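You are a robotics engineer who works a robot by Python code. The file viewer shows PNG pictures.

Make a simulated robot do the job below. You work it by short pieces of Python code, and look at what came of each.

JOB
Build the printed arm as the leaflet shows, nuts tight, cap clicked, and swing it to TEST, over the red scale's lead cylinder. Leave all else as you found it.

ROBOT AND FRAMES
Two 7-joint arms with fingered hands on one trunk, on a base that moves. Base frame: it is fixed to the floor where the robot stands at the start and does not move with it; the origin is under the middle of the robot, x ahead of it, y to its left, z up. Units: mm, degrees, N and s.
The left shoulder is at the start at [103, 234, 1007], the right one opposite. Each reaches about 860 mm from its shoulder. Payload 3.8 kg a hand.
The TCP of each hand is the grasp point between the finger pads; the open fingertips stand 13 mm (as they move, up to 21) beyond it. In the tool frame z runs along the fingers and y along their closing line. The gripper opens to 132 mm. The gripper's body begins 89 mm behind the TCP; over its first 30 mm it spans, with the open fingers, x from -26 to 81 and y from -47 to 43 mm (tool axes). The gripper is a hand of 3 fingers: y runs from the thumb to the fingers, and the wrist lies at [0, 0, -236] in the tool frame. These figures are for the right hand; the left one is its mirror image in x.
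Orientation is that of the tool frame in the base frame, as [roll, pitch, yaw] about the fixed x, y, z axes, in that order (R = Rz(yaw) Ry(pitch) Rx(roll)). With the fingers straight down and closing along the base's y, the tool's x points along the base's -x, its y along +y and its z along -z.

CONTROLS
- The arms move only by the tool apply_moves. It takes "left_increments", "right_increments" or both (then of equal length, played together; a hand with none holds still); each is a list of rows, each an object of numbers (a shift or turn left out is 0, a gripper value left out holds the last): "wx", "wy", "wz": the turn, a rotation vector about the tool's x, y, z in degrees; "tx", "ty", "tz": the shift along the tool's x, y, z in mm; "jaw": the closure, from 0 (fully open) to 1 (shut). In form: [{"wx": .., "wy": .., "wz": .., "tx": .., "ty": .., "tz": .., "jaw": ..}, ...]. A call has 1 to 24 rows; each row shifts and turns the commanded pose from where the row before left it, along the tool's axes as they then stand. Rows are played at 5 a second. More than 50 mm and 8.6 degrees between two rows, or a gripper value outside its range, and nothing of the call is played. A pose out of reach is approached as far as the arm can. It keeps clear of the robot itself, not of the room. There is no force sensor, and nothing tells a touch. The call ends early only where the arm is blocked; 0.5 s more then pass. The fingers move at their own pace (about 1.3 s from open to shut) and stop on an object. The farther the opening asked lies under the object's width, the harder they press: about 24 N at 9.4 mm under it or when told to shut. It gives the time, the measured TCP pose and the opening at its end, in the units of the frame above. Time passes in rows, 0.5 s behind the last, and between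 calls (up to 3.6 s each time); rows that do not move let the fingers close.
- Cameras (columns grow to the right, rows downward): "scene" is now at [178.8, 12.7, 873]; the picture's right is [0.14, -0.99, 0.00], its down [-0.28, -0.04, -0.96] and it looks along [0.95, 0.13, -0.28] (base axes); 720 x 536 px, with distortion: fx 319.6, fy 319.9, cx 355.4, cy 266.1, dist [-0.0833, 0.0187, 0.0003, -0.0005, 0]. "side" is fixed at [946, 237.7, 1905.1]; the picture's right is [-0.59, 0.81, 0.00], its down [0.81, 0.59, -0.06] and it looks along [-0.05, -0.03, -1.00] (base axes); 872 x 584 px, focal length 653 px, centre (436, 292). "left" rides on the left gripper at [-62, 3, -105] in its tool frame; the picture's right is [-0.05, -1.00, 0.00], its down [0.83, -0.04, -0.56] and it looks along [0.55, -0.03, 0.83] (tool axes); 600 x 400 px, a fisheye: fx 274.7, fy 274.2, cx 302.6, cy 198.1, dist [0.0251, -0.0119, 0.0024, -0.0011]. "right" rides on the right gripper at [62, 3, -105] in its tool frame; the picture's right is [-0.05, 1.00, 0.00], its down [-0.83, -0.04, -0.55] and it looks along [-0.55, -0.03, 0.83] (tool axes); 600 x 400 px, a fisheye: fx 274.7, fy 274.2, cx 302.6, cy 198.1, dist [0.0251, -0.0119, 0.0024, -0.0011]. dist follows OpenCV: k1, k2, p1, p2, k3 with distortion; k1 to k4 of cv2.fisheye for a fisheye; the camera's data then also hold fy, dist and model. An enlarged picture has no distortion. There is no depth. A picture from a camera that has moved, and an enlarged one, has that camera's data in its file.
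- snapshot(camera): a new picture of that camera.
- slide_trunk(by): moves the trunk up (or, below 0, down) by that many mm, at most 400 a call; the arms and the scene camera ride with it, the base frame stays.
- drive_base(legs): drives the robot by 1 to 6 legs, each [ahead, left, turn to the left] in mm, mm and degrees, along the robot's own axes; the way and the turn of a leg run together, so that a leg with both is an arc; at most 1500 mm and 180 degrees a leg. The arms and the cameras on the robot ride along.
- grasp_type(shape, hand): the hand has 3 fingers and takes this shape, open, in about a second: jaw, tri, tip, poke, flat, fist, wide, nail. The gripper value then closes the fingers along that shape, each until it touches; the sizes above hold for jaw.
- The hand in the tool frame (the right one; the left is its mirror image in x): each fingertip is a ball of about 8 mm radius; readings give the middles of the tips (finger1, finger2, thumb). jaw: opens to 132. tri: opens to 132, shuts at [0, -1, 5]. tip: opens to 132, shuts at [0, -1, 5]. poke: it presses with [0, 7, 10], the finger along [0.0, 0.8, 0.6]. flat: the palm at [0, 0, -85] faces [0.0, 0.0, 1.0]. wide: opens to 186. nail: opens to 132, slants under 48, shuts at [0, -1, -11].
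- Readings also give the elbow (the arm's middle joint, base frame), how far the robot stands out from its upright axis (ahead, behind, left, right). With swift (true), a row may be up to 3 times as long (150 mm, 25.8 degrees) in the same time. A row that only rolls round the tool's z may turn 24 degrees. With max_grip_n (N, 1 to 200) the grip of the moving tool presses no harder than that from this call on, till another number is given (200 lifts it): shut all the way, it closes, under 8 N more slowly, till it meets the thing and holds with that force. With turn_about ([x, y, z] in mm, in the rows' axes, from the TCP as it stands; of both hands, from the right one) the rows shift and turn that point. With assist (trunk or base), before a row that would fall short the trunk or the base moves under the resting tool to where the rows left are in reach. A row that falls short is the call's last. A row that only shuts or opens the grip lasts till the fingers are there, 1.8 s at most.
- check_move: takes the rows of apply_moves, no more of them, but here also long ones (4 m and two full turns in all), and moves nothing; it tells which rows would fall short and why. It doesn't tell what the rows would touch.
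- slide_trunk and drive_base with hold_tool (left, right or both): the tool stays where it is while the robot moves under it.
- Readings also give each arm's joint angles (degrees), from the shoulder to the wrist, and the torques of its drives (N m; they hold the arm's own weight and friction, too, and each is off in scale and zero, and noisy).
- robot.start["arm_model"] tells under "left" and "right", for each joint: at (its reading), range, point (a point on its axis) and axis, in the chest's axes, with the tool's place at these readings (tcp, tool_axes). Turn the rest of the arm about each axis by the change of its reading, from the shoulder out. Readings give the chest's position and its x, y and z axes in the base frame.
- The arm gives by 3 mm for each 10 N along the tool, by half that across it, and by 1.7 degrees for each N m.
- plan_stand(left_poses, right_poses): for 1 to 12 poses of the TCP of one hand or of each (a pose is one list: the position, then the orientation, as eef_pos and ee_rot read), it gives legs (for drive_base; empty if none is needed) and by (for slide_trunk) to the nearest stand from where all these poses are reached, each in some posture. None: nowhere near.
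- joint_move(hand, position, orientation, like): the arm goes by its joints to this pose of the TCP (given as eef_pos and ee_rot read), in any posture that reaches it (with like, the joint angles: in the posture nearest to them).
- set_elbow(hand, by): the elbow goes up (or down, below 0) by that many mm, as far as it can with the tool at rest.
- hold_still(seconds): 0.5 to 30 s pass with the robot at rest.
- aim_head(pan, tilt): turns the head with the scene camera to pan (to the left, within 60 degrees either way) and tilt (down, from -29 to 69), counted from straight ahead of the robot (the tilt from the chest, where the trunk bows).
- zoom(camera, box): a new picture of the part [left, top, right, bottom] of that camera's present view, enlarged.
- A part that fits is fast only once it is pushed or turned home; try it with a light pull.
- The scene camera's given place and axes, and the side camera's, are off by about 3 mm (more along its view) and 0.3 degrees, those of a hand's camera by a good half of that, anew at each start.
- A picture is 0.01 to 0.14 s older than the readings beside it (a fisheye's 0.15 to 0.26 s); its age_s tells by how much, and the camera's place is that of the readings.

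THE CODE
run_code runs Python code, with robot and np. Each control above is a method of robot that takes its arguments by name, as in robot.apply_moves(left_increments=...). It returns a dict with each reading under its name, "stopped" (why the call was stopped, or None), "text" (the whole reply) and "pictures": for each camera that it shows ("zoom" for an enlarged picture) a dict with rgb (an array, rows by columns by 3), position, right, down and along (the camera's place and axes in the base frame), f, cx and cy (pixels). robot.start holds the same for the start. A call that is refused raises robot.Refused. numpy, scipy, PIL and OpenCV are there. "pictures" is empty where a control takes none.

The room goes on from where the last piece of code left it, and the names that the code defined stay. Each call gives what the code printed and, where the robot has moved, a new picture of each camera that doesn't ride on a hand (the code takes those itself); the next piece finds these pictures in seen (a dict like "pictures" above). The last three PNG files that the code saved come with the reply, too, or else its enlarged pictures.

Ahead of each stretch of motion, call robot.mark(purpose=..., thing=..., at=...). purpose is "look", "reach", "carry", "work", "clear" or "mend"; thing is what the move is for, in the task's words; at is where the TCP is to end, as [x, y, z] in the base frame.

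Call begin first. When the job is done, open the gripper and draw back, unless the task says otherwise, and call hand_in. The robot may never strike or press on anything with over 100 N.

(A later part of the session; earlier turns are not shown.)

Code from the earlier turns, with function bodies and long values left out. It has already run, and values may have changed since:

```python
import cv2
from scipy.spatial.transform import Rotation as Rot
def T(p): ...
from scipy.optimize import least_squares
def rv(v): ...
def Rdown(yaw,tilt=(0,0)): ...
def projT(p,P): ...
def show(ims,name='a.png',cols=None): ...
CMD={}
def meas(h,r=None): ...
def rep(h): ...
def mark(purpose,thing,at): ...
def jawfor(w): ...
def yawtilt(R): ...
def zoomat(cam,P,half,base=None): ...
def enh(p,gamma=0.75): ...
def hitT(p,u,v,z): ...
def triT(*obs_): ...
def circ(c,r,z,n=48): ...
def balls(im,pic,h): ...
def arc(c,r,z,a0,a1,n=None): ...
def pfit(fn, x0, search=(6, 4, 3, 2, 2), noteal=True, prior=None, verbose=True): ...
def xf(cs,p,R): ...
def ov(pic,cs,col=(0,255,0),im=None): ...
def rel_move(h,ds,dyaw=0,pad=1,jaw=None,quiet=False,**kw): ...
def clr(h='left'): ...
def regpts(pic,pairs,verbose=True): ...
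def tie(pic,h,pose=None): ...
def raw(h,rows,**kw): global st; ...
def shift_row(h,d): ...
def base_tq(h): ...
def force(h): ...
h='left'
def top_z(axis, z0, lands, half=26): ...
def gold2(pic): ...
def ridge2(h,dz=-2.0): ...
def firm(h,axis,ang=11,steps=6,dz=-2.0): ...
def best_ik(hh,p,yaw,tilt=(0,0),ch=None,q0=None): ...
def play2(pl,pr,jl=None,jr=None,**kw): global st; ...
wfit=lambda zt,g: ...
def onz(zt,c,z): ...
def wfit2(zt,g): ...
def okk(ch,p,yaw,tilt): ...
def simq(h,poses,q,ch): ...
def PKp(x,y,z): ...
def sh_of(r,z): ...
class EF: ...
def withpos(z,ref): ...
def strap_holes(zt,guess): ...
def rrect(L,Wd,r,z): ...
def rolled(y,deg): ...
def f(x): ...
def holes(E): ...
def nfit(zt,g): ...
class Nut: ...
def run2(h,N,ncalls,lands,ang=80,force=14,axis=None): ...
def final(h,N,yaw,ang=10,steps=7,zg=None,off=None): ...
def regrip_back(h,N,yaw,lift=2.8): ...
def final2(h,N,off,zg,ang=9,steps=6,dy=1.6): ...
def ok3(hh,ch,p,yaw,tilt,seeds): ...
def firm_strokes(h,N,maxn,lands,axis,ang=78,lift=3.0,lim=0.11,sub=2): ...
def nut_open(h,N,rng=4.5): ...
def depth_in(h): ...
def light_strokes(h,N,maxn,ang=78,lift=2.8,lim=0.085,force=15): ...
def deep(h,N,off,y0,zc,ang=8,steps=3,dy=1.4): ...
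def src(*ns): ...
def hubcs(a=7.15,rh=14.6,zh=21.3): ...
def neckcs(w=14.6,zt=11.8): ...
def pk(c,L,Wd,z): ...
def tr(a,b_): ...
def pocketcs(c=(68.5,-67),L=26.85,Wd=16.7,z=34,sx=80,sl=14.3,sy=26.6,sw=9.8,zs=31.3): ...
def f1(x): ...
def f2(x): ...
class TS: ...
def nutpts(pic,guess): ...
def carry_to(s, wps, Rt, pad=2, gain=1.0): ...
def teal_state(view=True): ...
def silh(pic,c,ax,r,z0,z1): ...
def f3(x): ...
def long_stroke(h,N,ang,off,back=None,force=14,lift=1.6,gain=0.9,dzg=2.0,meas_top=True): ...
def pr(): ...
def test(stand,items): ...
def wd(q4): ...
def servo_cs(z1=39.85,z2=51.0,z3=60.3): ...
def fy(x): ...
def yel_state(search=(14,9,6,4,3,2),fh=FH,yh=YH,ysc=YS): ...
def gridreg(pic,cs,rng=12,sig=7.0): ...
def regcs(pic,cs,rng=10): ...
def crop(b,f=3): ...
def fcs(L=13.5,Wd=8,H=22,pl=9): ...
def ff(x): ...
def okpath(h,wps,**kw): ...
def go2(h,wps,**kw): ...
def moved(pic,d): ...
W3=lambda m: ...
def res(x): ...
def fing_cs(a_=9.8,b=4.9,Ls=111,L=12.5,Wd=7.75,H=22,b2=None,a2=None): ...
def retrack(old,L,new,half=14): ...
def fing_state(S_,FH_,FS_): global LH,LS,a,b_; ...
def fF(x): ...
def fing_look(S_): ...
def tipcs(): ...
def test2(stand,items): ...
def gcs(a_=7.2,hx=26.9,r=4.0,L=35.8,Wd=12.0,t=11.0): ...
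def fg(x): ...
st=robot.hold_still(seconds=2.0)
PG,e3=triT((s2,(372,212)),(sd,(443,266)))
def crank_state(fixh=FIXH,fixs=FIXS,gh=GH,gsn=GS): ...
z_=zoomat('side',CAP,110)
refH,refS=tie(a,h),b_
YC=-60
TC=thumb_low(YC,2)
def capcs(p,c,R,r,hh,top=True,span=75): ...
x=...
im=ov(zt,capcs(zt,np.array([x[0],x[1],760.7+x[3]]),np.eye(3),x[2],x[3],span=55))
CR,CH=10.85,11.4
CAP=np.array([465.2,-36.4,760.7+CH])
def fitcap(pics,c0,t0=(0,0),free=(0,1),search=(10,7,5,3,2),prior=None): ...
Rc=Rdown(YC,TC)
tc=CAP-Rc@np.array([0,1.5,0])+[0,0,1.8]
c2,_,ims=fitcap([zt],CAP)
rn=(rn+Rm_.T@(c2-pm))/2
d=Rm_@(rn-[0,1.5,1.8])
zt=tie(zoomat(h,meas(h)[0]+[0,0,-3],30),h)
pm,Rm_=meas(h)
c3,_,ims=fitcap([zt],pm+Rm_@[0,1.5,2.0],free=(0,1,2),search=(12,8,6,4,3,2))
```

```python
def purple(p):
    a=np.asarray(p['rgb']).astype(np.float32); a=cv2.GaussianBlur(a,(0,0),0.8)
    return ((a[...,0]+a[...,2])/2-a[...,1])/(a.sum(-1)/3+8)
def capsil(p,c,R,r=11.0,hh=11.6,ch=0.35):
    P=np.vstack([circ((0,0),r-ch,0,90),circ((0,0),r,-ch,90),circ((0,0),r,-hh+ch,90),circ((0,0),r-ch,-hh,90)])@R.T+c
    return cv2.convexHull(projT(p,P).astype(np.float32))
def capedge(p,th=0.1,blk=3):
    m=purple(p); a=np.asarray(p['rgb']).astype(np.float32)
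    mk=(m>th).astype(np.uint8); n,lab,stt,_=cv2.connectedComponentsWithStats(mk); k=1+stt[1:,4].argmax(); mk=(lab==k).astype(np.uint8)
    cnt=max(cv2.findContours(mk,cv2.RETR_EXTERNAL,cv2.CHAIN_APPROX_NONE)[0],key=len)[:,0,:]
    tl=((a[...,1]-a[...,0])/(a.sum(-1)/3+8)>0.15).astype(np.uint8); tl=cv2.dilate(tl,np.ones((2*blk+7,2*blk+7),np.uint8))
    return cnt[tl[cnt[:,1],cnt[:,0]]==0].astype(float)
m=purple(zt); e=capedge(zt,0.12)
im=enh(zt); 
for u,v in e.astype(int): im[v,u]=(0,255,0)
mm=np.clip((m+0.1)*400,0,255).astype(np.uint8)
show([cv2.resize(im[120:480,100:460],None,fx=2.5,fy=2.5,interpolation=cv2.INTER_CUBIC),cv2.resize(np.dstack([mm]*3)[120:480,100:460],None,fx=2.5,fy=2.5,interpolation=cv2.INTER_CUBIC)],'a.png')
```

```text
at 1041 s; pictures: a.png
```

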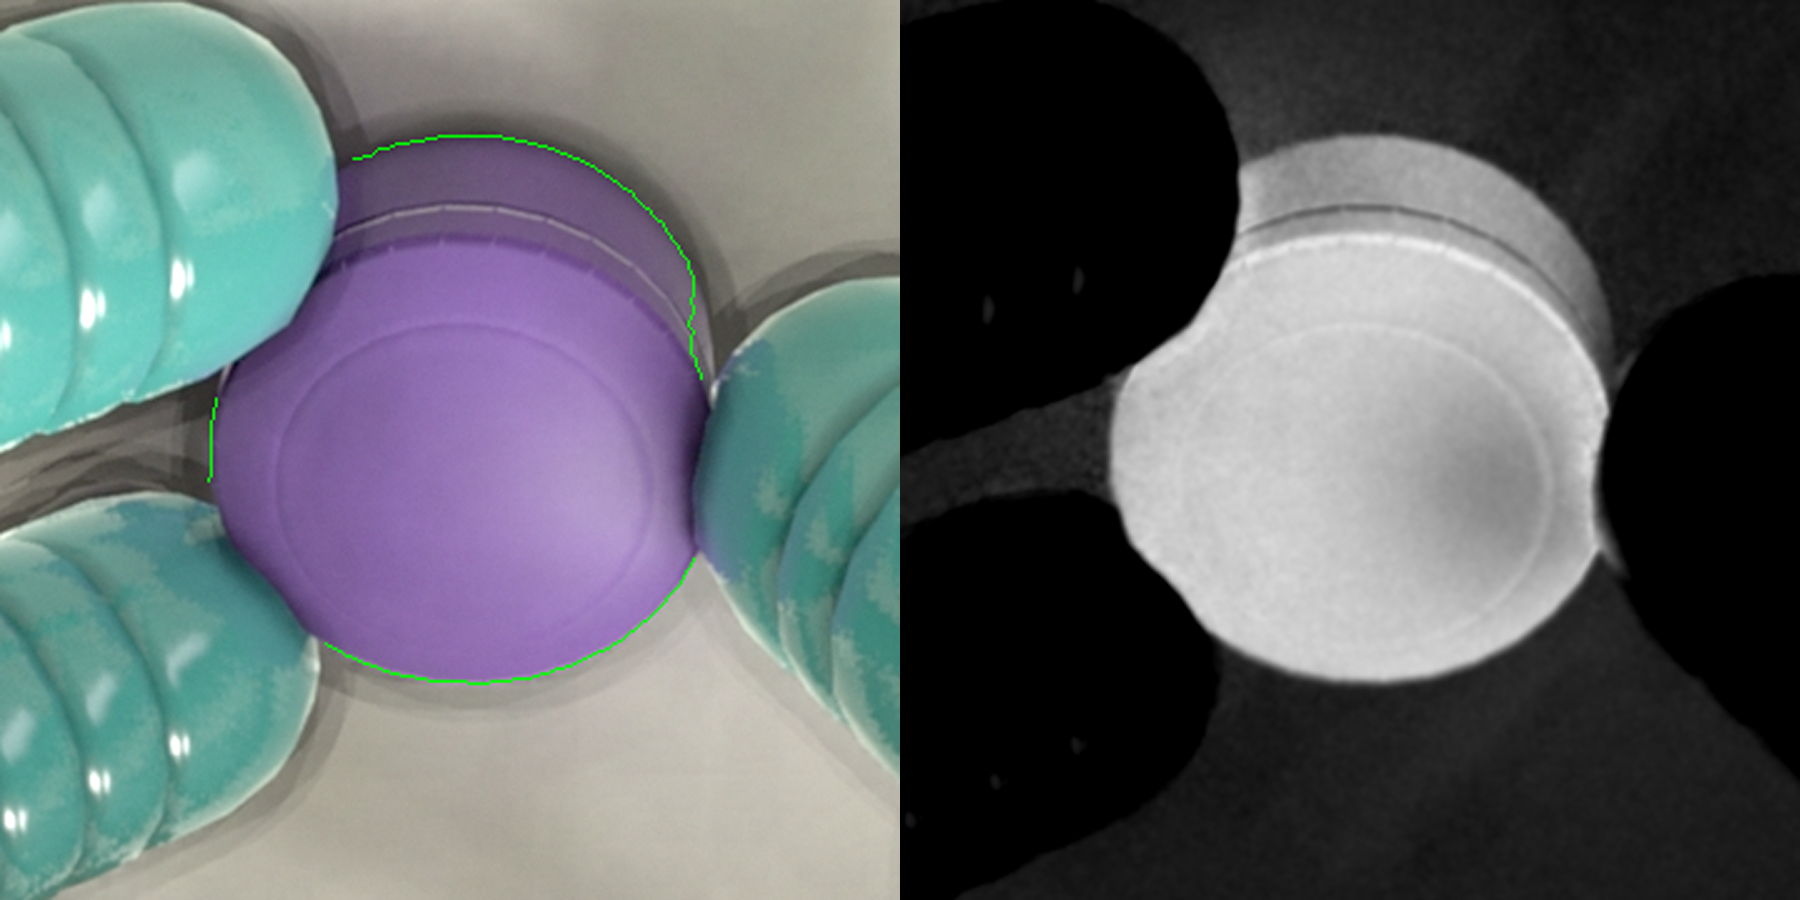

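```python
def silres(p,e,c,R,r=11.0,hh=11.6):
    H=capsil(p,c,R,r,hh); return np.array([cv2.pointPolygonTest(H,(float(u),float(v)),True) for u,v in e])
def fitsil(pes,c0,t0=(0,0),free=(0,1,2),r=11.0,hh=11.6,verbose=True):
    x0=np.r_[c0,t0,r,hh].astype(float); free=list(free)
    def full(v): x=x0.copy(); x[free]+=v; return x
    def f(v):
        x=full(v); return np.concatenate([silres(p,e,x[:3],rv([x[3],x[4],0]),x[5],x[6])-0.5 for p,e in pes])
    def J(v):
        return np.stack([(f(v+0.05*np.eye(len(v))[i])-f(v-0.05*np.eye(len(v))[i]))/0.1 for i in range(len(v))],1)
    s=least_squares(f,np.zeros(len(free)),J,loss='soft_l1',f_scale=2,max_nfev=30); s=least_squares(f,s.x,J,loss='cauchy',f_scale=0.8,max_nfev=30); x=full(s.x)
    if verbose: print('sil',x.round(2),'med %.2f'%np.median(np.abs(s.fun)),len(s.fun))
    return x
def silov(p,x,im=None):
    im=enh(p) if im is None else im
    cv2.polylines(im,[np.round(capsil(p,x[:3],rv([x[3],x[4],0]),x[5],x[6])*16).astype(np.int32)],True,(0,255,0),1,cv2.LINE_AA,4); return im
e=capedge(zt,0.12); e=e[~((e[:,0]>368)&(e[:,1]>215)&(e[:,1]<290))]
for r_,fr in [(11.0,(0,1,2)),(11.0,(0,1,2,6)),(10.8,(0,1,2,6))]:
    x=fitsil([(zt,e)],pm+Rm_@[0,1.5,4.0],free=fr,r=r_); print('   in tool',(Rm_.T@(x[:3]-pm)).round(2))
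x=fitsil([(zt,e)],np.r_[x[:2],772.3],free=(0,1,5,6)); print('   in tool',(Rm_.T@(x[:3]-pm)).round(2))
zs=zoomat('scene',CAP+[0,0,10],45)
show([silov(zt,x),balls(enh(zs),zs,h)],'a.png'); print(st['left_joint torques'])
```

```text
sil [466.46 -38.29 770.06   0.     0.    11.    11.6 ] med 0.29 321
   in tool [0.42 1.07 5.28]
sil [466.62 -38.6  770.55   0.     0.    11.    11.24] med 0.27 321
   in tool [0.07 1.06 4.79]
sil [467.15 -39.58 772.57   0.     0.    10.8   11.05] med 0.27 321
   in tool [-1.05  1.1   2.77]
sil [467.08 -39.45 772.3    0.     0.    10.83  11.07] med 0.27 321
   in tool [-0.9   1.09  3.04]
[10.94, 4.29, 3.6, -1.22, -0.24, 0.0, 0.02]
at 1041 s; pictures: a.png
```

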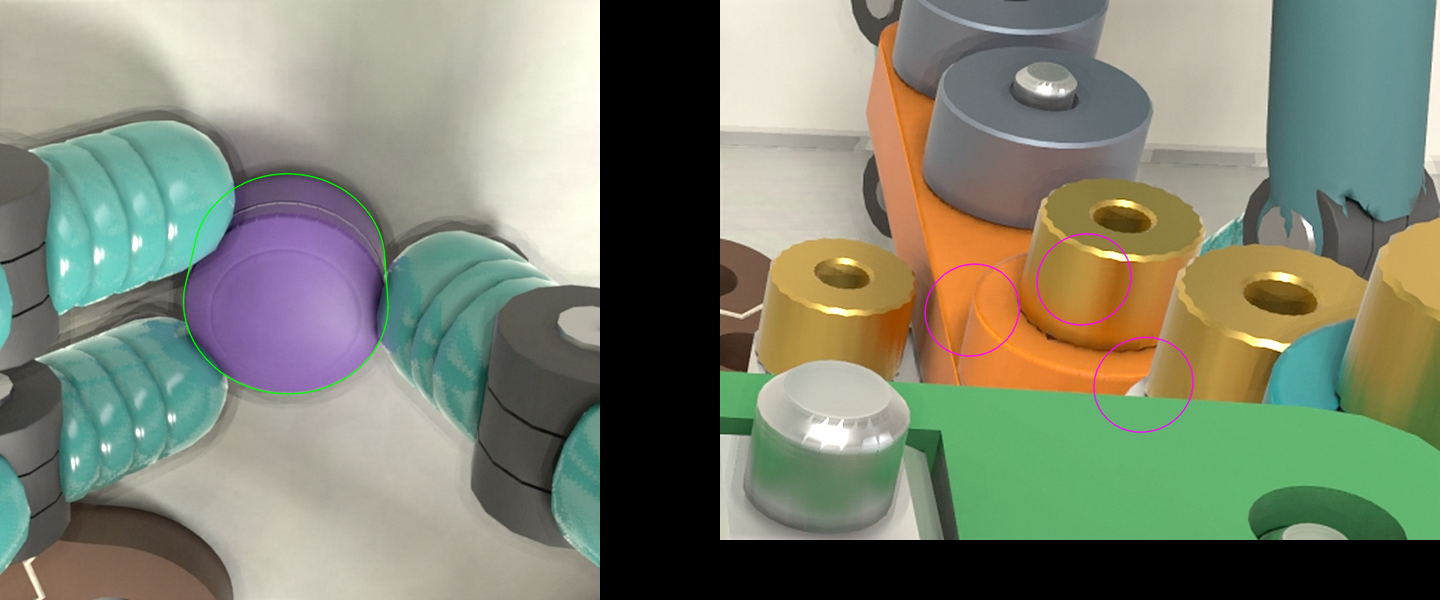

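```python
mark('mend','purple cap',CMD[h][0]+[0,0,-1.6])
r1=shift_row(h,[0,0,-1.6]); r1['jaw']=jawfor(22)
raw(h,[r1,dict(tz=0.0),dict(tz=0.0),dict(jaw=1.0)],max_grip_n=10); rep(h)
zt=tie(zoomat(h,meas(h)[0]+[0,0,-3],30),h); pm,Rm_=meas(h)
e=capedge(zt,0.12); x=fitsil([(zt,e)],pm+Rm_@[0,1.2,3.5],hh=11.25); print('   in tool',(Rm_.T@(x[:3]-pm)).round(2))
show([silov(zt,x),enh(zt)],'a.png'); print(st['left_joint torques'])
```

```text
left p [466.3 -38.4 773.5] yaw -59.9 zax [ 0.03  0.02 -1.  ] err [ 1.3 -2.1  1.7] [-0.1 -0.1  0.1] w 15.3 t 1042.4 stopped None
   q [79.6, 34.0, -89.1, 41.7, -83.9, 67.6, -87.0] elb [ 305.  189. 1118.] tips [[-12.1, 14.6, 4.9], [12.2, 15.0, 4.5], [0.1, -16.9, 2.4]]
sil [467.66 -37.16 769.77   0.     0.    11.    11.25] med 0.31 363
   in tool [0.37 1.68 3.79]
[10.32, 3.48, 3.67, -0.5, -0.13, 0.0, 0.01]
at 1042 s; pictures: scene, side, a.png
```

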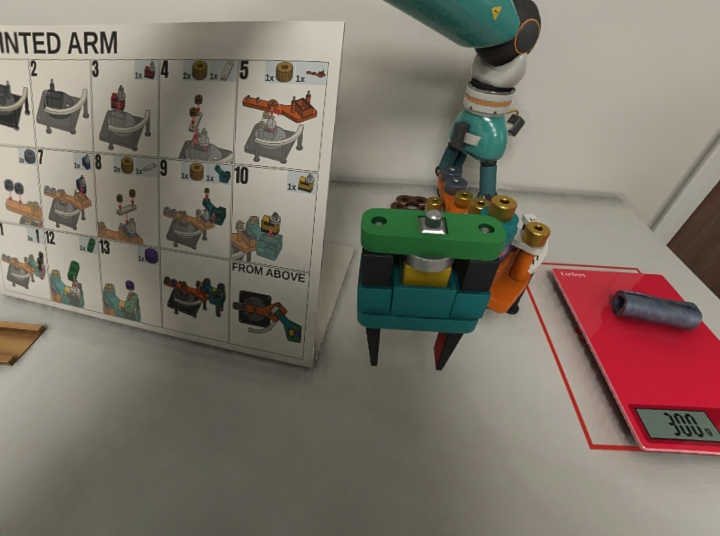

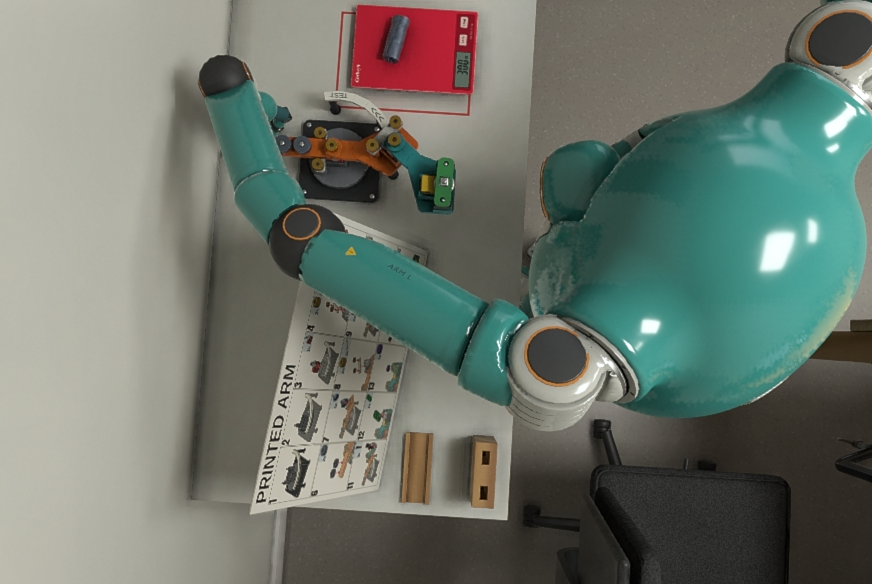

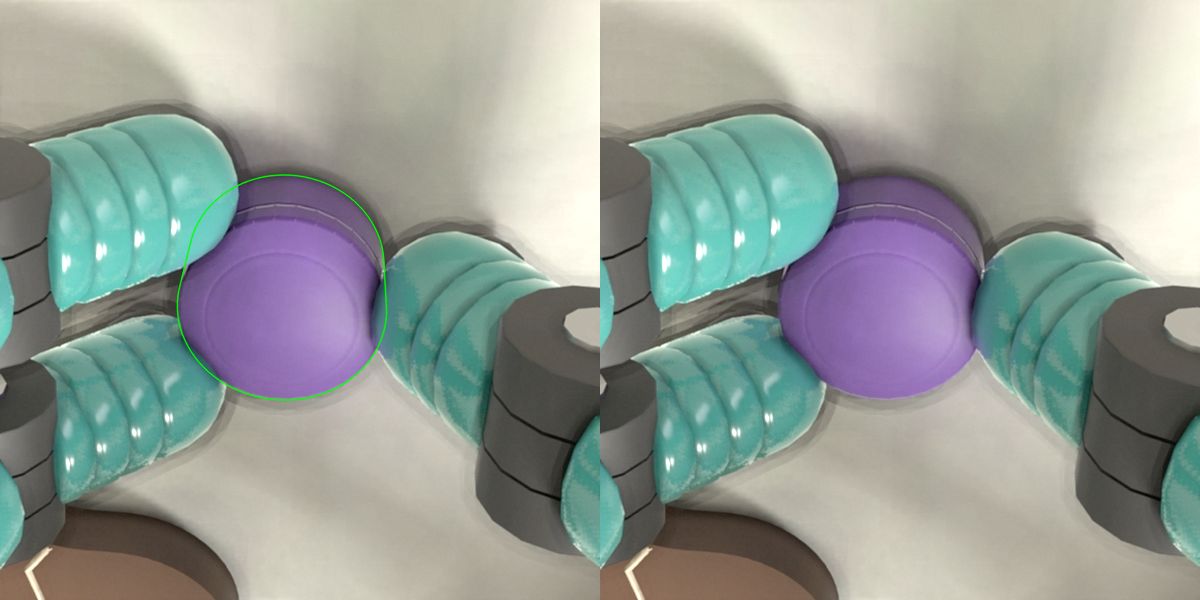

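```python
capT=Rm_.T@(x[:3]-pm); capR=Rm_.T.copy(); cap0=zt
mark('carry','purple cap',np.r_[PG[:2],968])
rel_move(h,[(0,0,5),(0.5,-0.5,10),(1,-1.5,18)],pad=1,quiet=True)
def capnow(half=30,free=(0,1,2)):
    z=tie(zoomat(h,meas(h)[0]+[0,0,-3],half),h); pm,Rm_=meas(h); Rc=Rm_@capR; t0=np.degrees(Rot.from_matrix(Rc).as_rotvec()); zc=Rc[:,2]; t0=np.degrees([-zc[1],zc[0]])
    e=capedge(z,0.14); x=fitsil([(z,e)],pm+Rm_@capT,t0,hh=11.25,free=free); rn=Rm_.T@(x[:3]-pm); print('   in tool',rn.round(2),'w',st[h+'_grip_width']); return z,x,rn
z,x,rn=capnow(); assert np.linalg.norm(rn-capT)<2.0
YP=-45; Rp=rv([0,0,YP-YC])@CMD[h][1]; TP=yawtilt(Rp)[1]; tp=np.r_[PG[:2],PG[2]+11.25+14]-Rp@capT; print(tp,TP)
wps=[(np.array([464,-46,880.]),YC,TC),(np.array([410,-35,950.]),-57,TC),(np.array([260,20,1005.]),-50,TP),(tp+[8,-3,10],YP,TP),(tp,YP,TP)]
go2(h,wps,vmax=40,pad=3); z,x,rn=capnow(36); b_=zoomat('scene',np.r_[PG[:2],965],36)
show([silov(z,x),enh(b_)],'a.png')
```

```text
sil [465.93 -37.35 800.05   0.     0.    11.    11.25] med 0.34 340
   in tool [1.07 1.77 4.31] w 14.4
[144.78  65.54 988.98] [ 1.41 -1.41]
13 every row is in reach
left p [144.5  65.  986.6] yaw -45.2 zax [ 0.03  0.02 -1.  ] err [-0.2 -0.6 -2.4] [-0.1 -0.1 -0.2] w 14.4 t 1046.7 stopped None
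   q [105.5, 59.6, -86.8, 135.8, -80.9, 76.7, 0.4] elb [ 325.  284. 1297.] tips [[-11.6, 12.8, 5.0], [12.1, 13.7, 5.0], [0.5, -15.8, 3.1]]
sil [145.54  66.7  983.23  -0.07  -0.07  11.    11.25] med 0.29 188
   in tool [0.53 1.82 3.43] w 14.4
at 1047 s; pictures: scene, side, a.png
```

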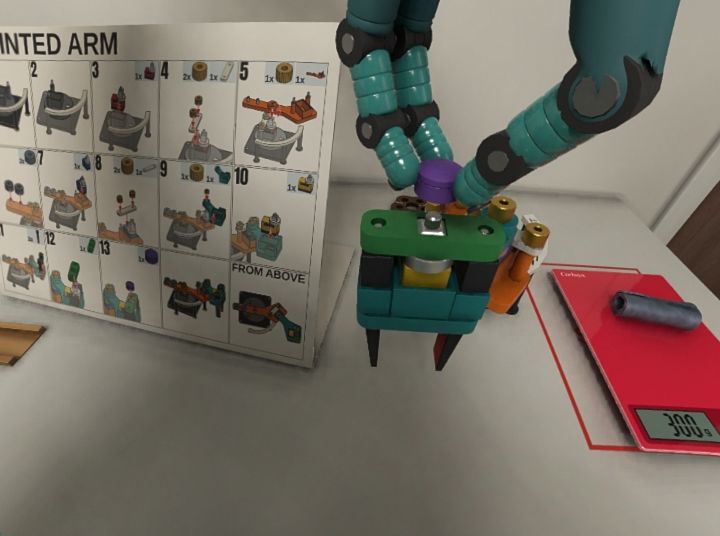

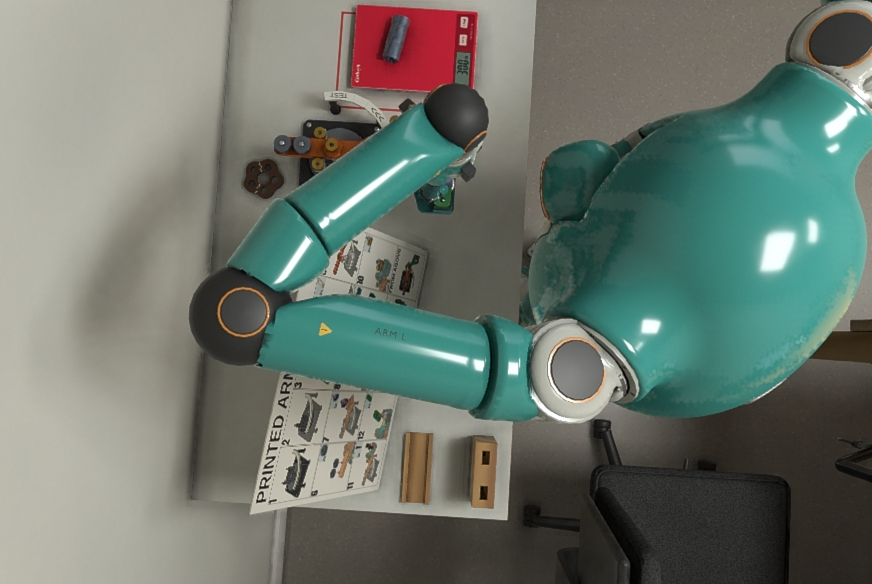

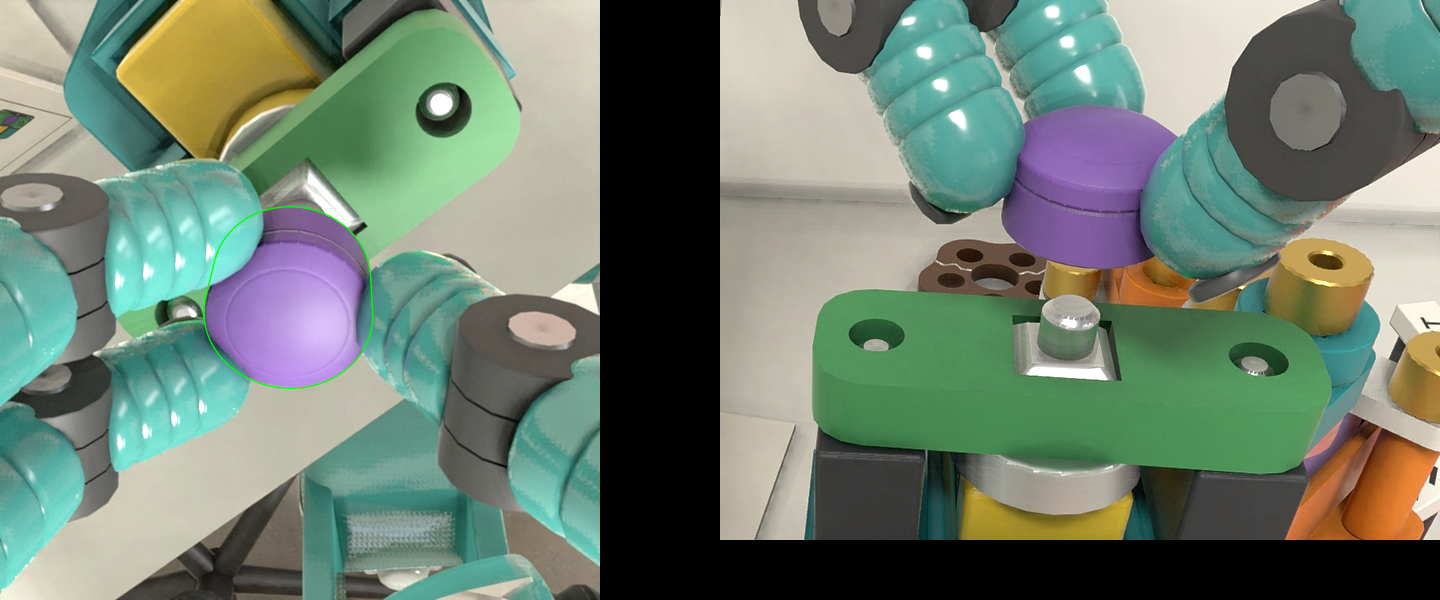

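```python
P_={}
for nm,us,uh in [('peg',(368,220),(301,343)),('pinB',(180,256),(150,312)),('pinA',(545,273),(456,328)),('c++',(312,226),(265,282)),('c+-',(409,232),(349,289)),('c--',(417,290),(341,363)),('c-+',(314,284),(261,356))]:
    P_[nm]=triT((refS,us),(refH,uh)); print(nm,P_[nm][0].round(2),P_[nm][1]); P_[nm]=P_[nm][0]
def crop(p,u,v,n=40,s=6,cs=None):
    im=enh(p); o=cv2.warpAffine(im,np.array([[s,0,(n-u)*s],[0,s,(n-v)*s]],float),(2*n*s,2*n*s),flags=cv2.INTER_CUBIC); cv2.drawMarker(o,(n*s,n*s),(255,0,0),cv2.MARKER_CROSS,14,1); return o
show([crop(refS,368,220),crop(refH,301,343),crop(refS,545,273),crop(refH,456,328),crop(b_,351,305),crop(b_,533,363),crop(z,440,103),crop(z,307,158),crop(b_,156,345),crop(z,367,229),crop(z,183,312),crop(b_,393,322)],'a.png',cols=4)
```

```text
peg [145.38  66.31 959.92] [0.33 0.33]
pinB [145.8   93.25 951.49] [0.32 0.32]
pinA [145.87  38.9  951.85] [0.15 0.15]
c++ [153.22  72.99 953.21] [0.37 0.37]
c+- [152.75  58.41 953.33] [0.15 0.15]
c-- [138.41  58.87 952.96] [0.25 0.25]
c-+ [138.88  73.47 952.69] [0.38 0.38]
at 1047 s; pictures: a.png
```

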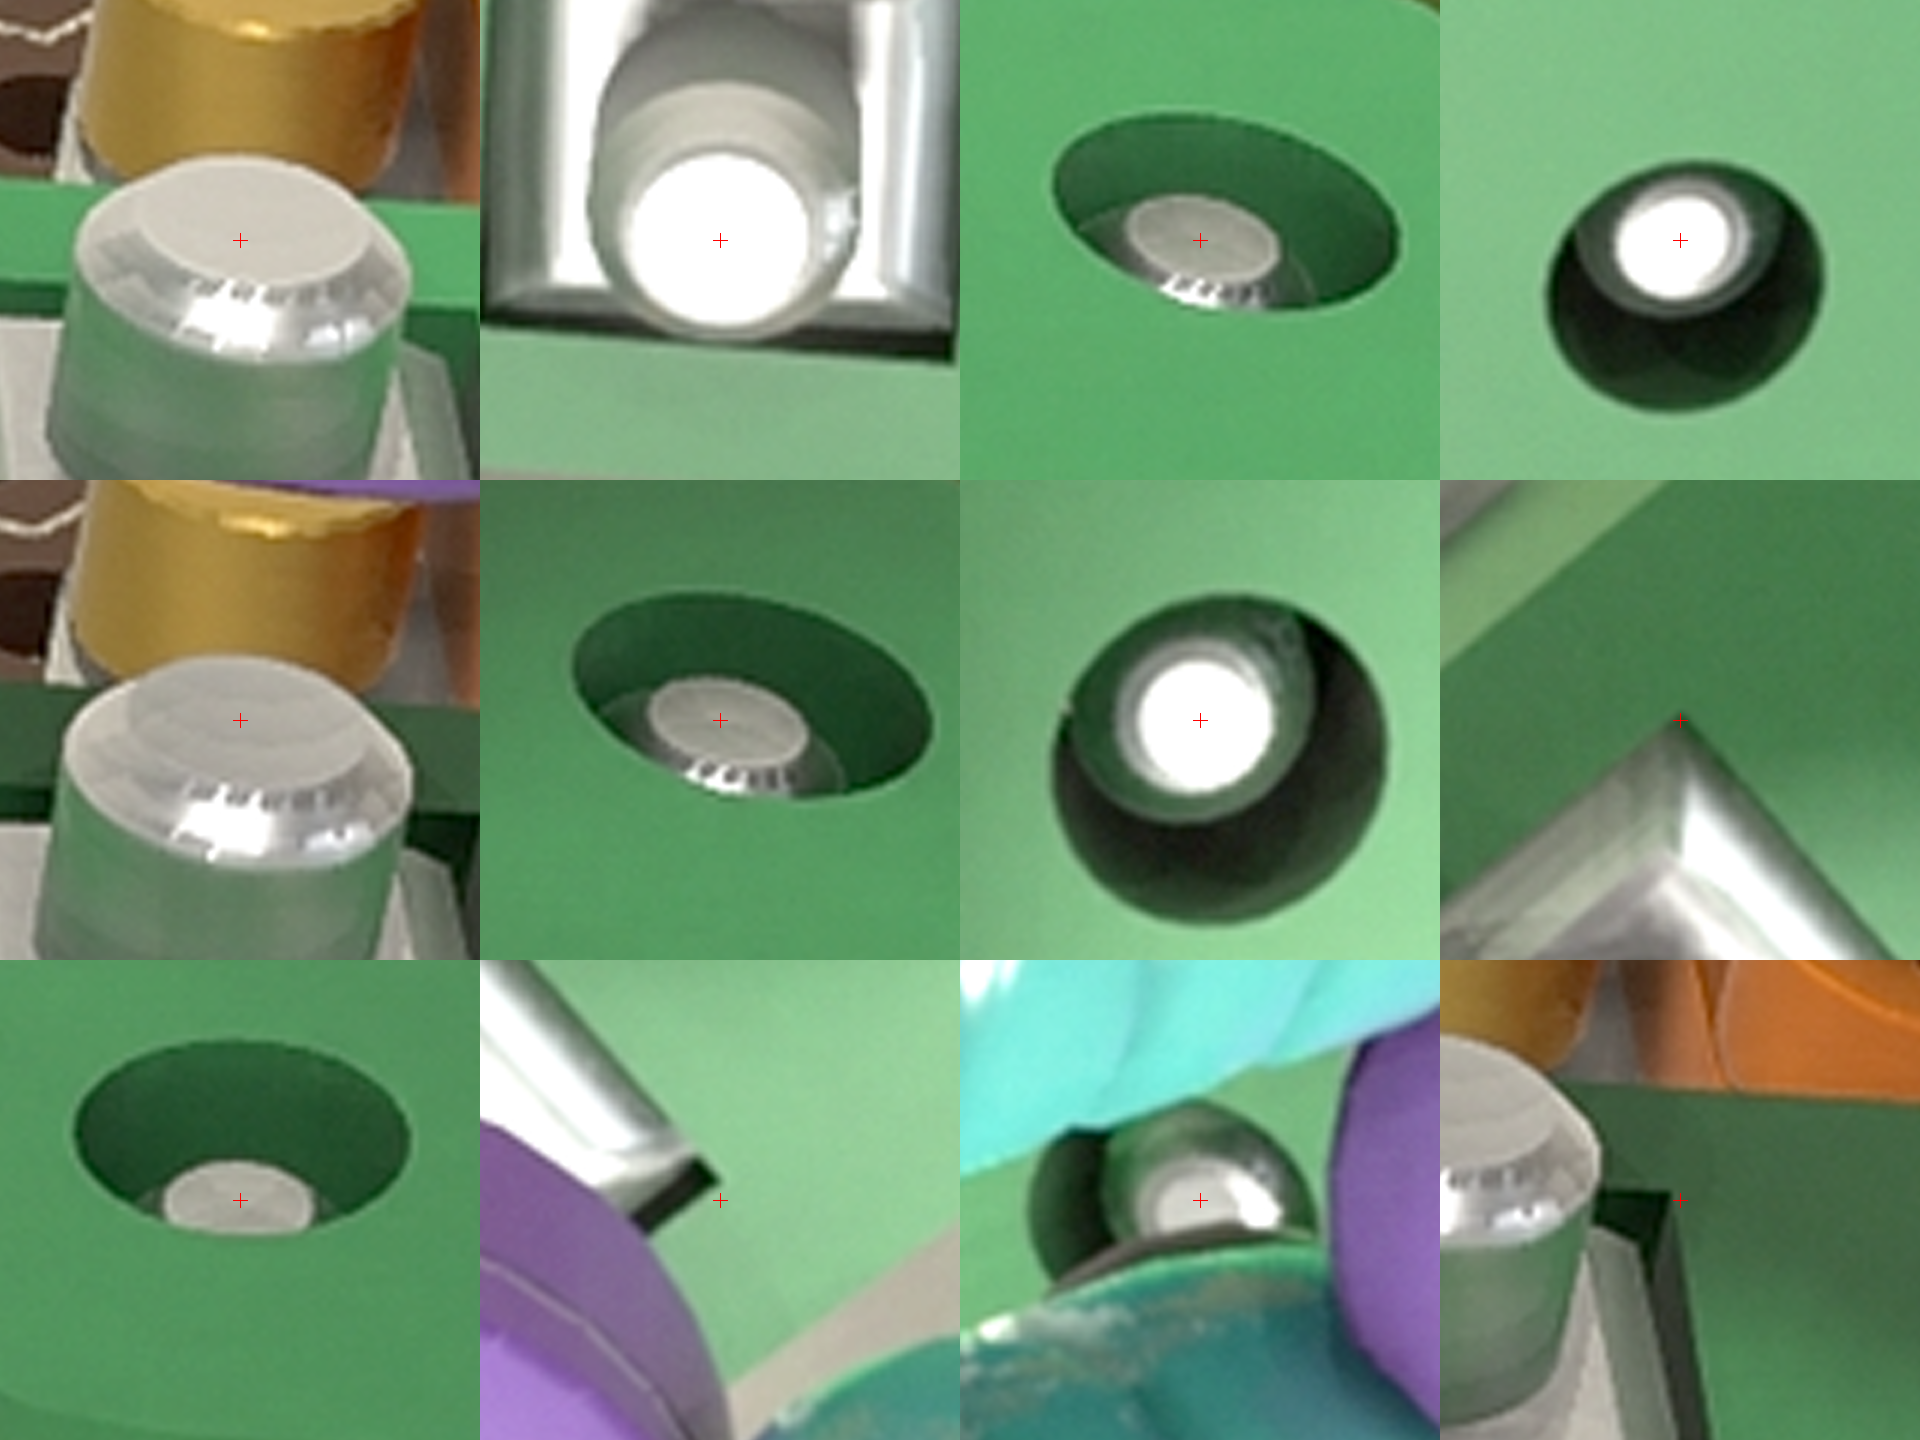

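```python
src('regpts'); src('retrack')
P_['peg']=triT((refS,(369.3,216.5)),(refH,(301,343)))[0]; P_['pinA']=triT((refS,(545.5,272.7)),(refH,(455,329)))[0]; print(P_['peg'],P_['pinA'])
bs=regpts(b_,[(P_['peg'],(352,305)),(P_['pinA'],(534.3,363.3)),(P_['pinB'],(156,346)),(P_['c+-'],(391.3,320.7))])
zs_=regpts(z,[(P_['pinA'],(440.7,104)),(P_['c+-'],(307,157)),(P_['c--'],(367,226)),(P_['pinB'],(181,313))])
print(T(zs_['position'])-T(z['position']),T(bs['position'])-T(b_['position']))
show([crop(z,290,295,110,4),crop(b_,375,190,110,4)],'a.png')
```

```text
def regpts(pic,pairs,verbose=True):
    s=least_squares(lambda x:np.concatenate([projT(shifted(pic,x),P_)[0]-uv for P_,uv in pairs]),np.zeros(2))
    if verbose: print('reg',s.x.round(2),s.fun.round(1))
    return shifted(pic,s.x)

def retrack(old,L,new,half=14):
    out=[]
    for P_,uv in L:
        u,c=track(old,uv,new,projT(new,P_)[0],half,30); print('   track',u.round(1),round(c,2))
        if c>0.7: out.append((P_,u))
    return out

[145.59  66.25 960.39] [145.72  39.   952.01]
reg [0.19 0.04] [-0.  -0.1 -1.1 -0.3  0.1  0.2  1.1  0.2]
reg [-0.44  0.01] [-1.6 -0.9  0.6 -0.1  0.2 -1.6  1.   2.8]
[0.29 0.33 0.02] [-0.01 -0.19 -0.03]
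at 1047 s; pictures: a.png
```

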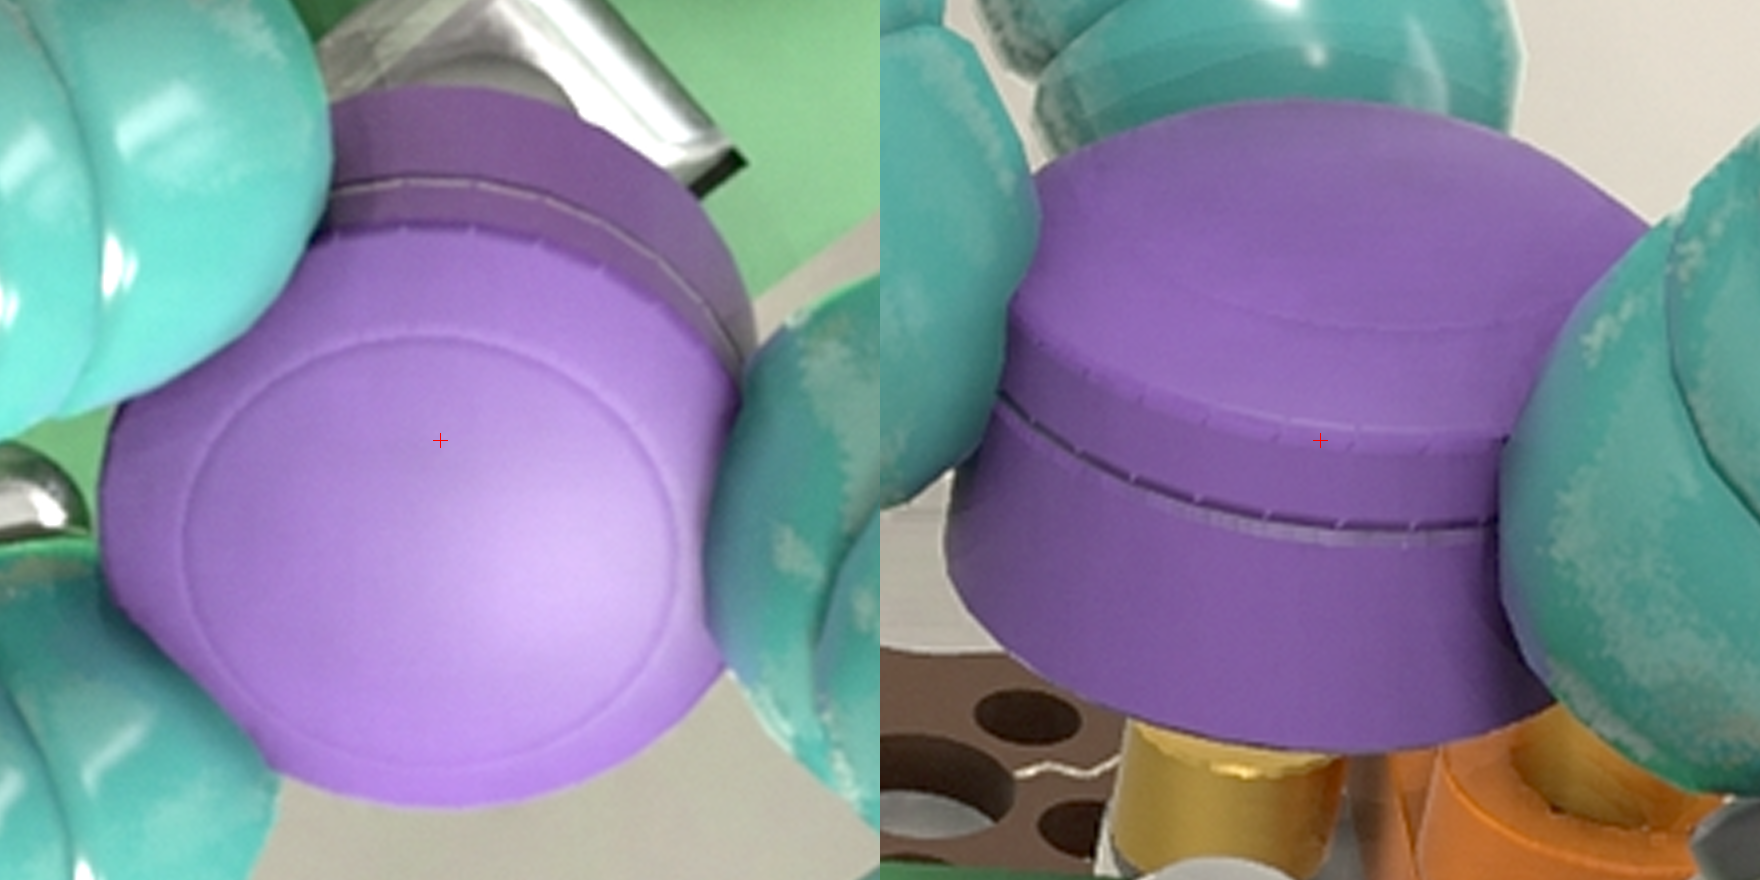

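```python
def hp(L): return np.array(L,float)/4-110+[290,295]
def sp(L): return (np.array(L,float)-[880,0])/4-110+[375,190]
OB=[(zs_,0,hp([(335,103),(400,88),(470,87),(540,102),(620,137),(690,197),(735,265)])),
(zs_,1,hp([(335,193),(410,179),(478,182),(548,199),(612,234),(680,288),(735,350)])),
(zs_,2,hp([(340,233),(410,222),(475,224),(542,238),(603,264),(280,772),(350,796),(440,806),(530,795),(620,760),(690,705),(104,500)])),
(zs_,3,hp([(420,335),(300,370),(210,455),(184,545),(215,655),(300,735),(440,768),(580,720),(660,620),(676,540),(640,430),(540,358)])),
(bs,0,sp([(947,560),(975,618),(1040,668),(1130,715),(1240,744),(1350,753),(1450,742),(1550,708)])),
(bs,1,sp([(1003,400),(1080,455),(1135,480),(1200,502),(1270,519),(1340,529),(1415,533),(1495,527)])),
(bs,2,sp([(1010,320),(1085,375),(1140,403),(1200,424),(1270,441),(1350,451),(1425,453),(1500,445)])),
(bs,3,sp([(1150,262),(1230,300),(1330,323),(1420,330),(1520,320)]))]
def rings(x): 
    R=rv([x[3],x[4],0]); return xf([circ((0,0),x[5],0,180),circ((0,0),x[5],x[6],180),circ((0,0),x[5],x[7],180),circ((0,0),x[8],x[9],180)],x[:3],R)
def cdist(uv,pts):
    a,b=uv[:-1],uv[1:]; d=b-a; out=[]
    for q in pts:
        t=np.clip(((q-a)*d).sum(1)/(d*d).sum(1),0,1); r=q-a-t[:,None]*d; k=(r*r).sum(1).argmin(); out.append((d[k,0]*r[k,1]-d[k,1]*r[k,0])/np.linalg.norm(d[k]))
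    return np.array(out)
def fr(x):
    C=rings(x); return np.concatenate([cdist(projT(p,C[k]),pts) for p,k,pts in OB])
s=least_squares(fr,[145.5,66.7,972,0,0,11,8,11,8,12],diff_step=None,loss='soft_l1'); xr=s.x; print(xr.round(2),np.abs(s.fun).mean().round(2))
print('off bottom',(xr[:3]-P_['peg']).round(2)); pm,Rm_=meas(h); dreg=T(zs_['position'])-T(z['position'])
capB=Rm_.T@(xr[:3]-pm-dreg); capRot=Rm_.T@rv([xr[3],xr[4],0]); print('bottom in tool',capB.round(2))
def crop2(im,u,v,n,s): return cv2.warpAffine(im,np.array([[s,0,(n-u)*s],[0,s,(n-v)*s]],float),(2*n*s,2*n*s),flags=cv2.INTER_CUBIC)
show([crop2(ov(zs_,rings(xr)),290,295,110,4),crop2(ov(bs,rings(xr)),375,190,110,4)],'a.png')
```

```text
[146.04  66.84 972.82   0.65  -0.42  10.86   7.71  10.34   7.88  12.74] 0.58
off bottom [ 0.45  0.6  12.43]
bottom in tool [ 0.28  1.47 13.86]
at 1047 s; pictures: a.png
```

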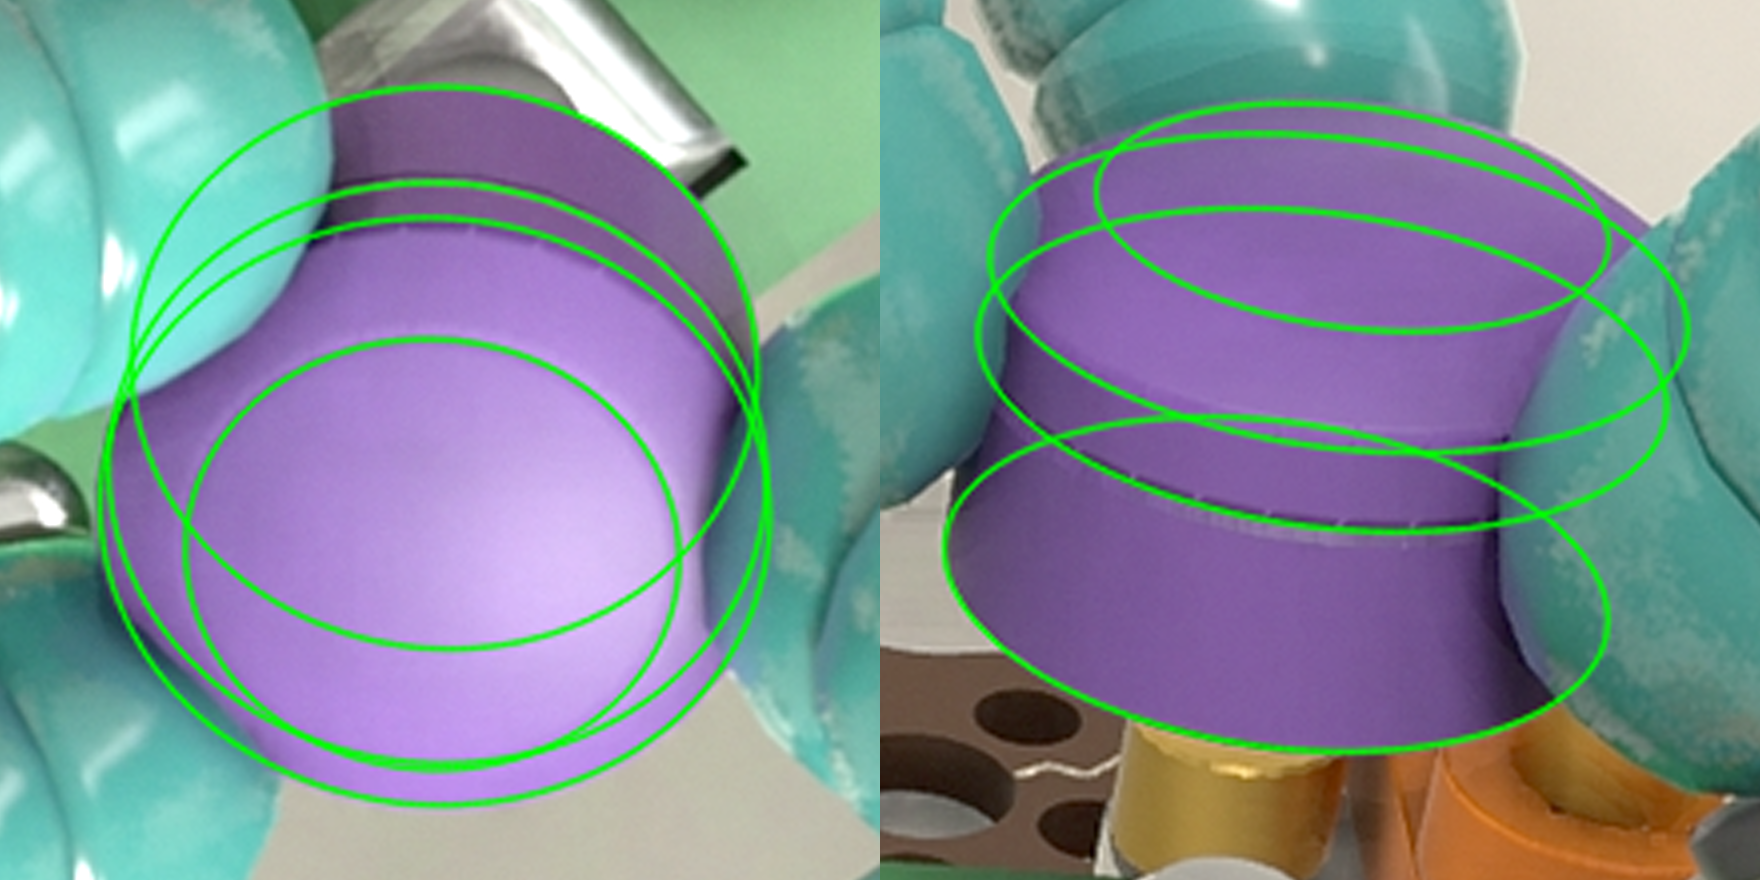

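```python
LS=[(P_['pinA'],(534.3,363.3)),(P_['pinB'],(156,346))]; LH=[(P_['pinA'],(440.7,104))]; oldS,oldH=b_,z
CRr,CG,CT_,CRi,CZi=xr[5:]
def capc(p,c,R,hand):
    v=R.T@(T(p['position'])-c); az=np.degrees(np.arctan2(v[1],v[0]))
    if hand: cs=[arc((0,0),CRr,0,az-50,az+18),arc((0,0),CRr,CT_,az+150,az+215),circ((0,0),CRi,CZi)]
    else: cs=[arc((0,0),CRr,0,az-75,az+35),arc((0,0),CRr,CG+0.2,az-55,az+22)]
    return xf(cs,c,R)
def cap_state(free=(0,1,2),search=(8,5,3,2)):
    global oldS,oldH,LS,LH,cS,cH,capX
    a=tie(zoomat(h,meas(h)[0]+[0,0,-3],40),h); b=zoomat('scene',np.r_[PG[:2],962],36)
    ls=retrack(oldS,LS,b); lh=retrack(oldH,LH,a,12); ar=regpts(a,lh,False); br=regpts(b,ls,False); oldS,oldH,LS,LH=b,a,ls,lh; cS,cH=br,ar
    pm,Rm_=meas(h); c0=pm+Rm_@capB+T(ar['position'])-T(a['position']); zc=(Rm_@capRot)[:,2]; x0=np.r_[c0,np.degrees([-zc[1],zc[0]])]; free=list(free)
    def full(v): x=x0.copy(); x[free]=v; return x
    def fn(v):
        x=full(v); R=rv([x[3],x[4],0]); return [(ar,capc(ar,x[:3],R,True)),(br,capc(br,x[:3],R,False))]
    v=pfit(fn,x0[free],search=search); x=full(v); capX=x
    print('pred',(c0-P_['peg']).round(2),'OFF bottom-peg',(x[:3]-P_['peg']).round(2),'tilt',x[3:].round(1),'above crank %.2f'%(x[2]-953.05),'force',force(h).round(1))
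    show([ov(*w) for w in fn(v)],'a.png')
rel_move(h,[(-0.3,-0.4,-4,-0.4,0.25,0),(-0.15,-0.2,-3.5,-0.25,0.17,0),(0,0,-2)],pad=3); base_tq(h); cap_state()
```

```text
left p [144.6  63.5 978. ] yaw -45.1 zax [ 0.02  0.01 -1.  ] err [ 0.2 -1.4 -1.5] [ 0.1  0.  -0.1] w 14.0 t 1048.0 stopped None
   q [104.3, 59.5, -87.3, 135.9, -82.5, 75.8, 0.5] elb [ 324.  281. 1288.] tips [[-11.5, 13.8, 5.8], [12.1, 13.7, 5.0], [0.0, -15.3, 2.3]]
   track [541. 345.] 0.98
   track [156.9 327.5] 0.98
   track [421.8 152.9] 0.98
pfit [146.03  65.28 964.35] n 119 med 0.46
pred [ 0.36 -1.09  3.73] OFF bottom-peg [ 0.44 -0.96  3.96] tilt [0.2 0.1] above crank 11.30 force [0. 0. 0.]
at 1048 s; pictures: scene, side, a.png
```

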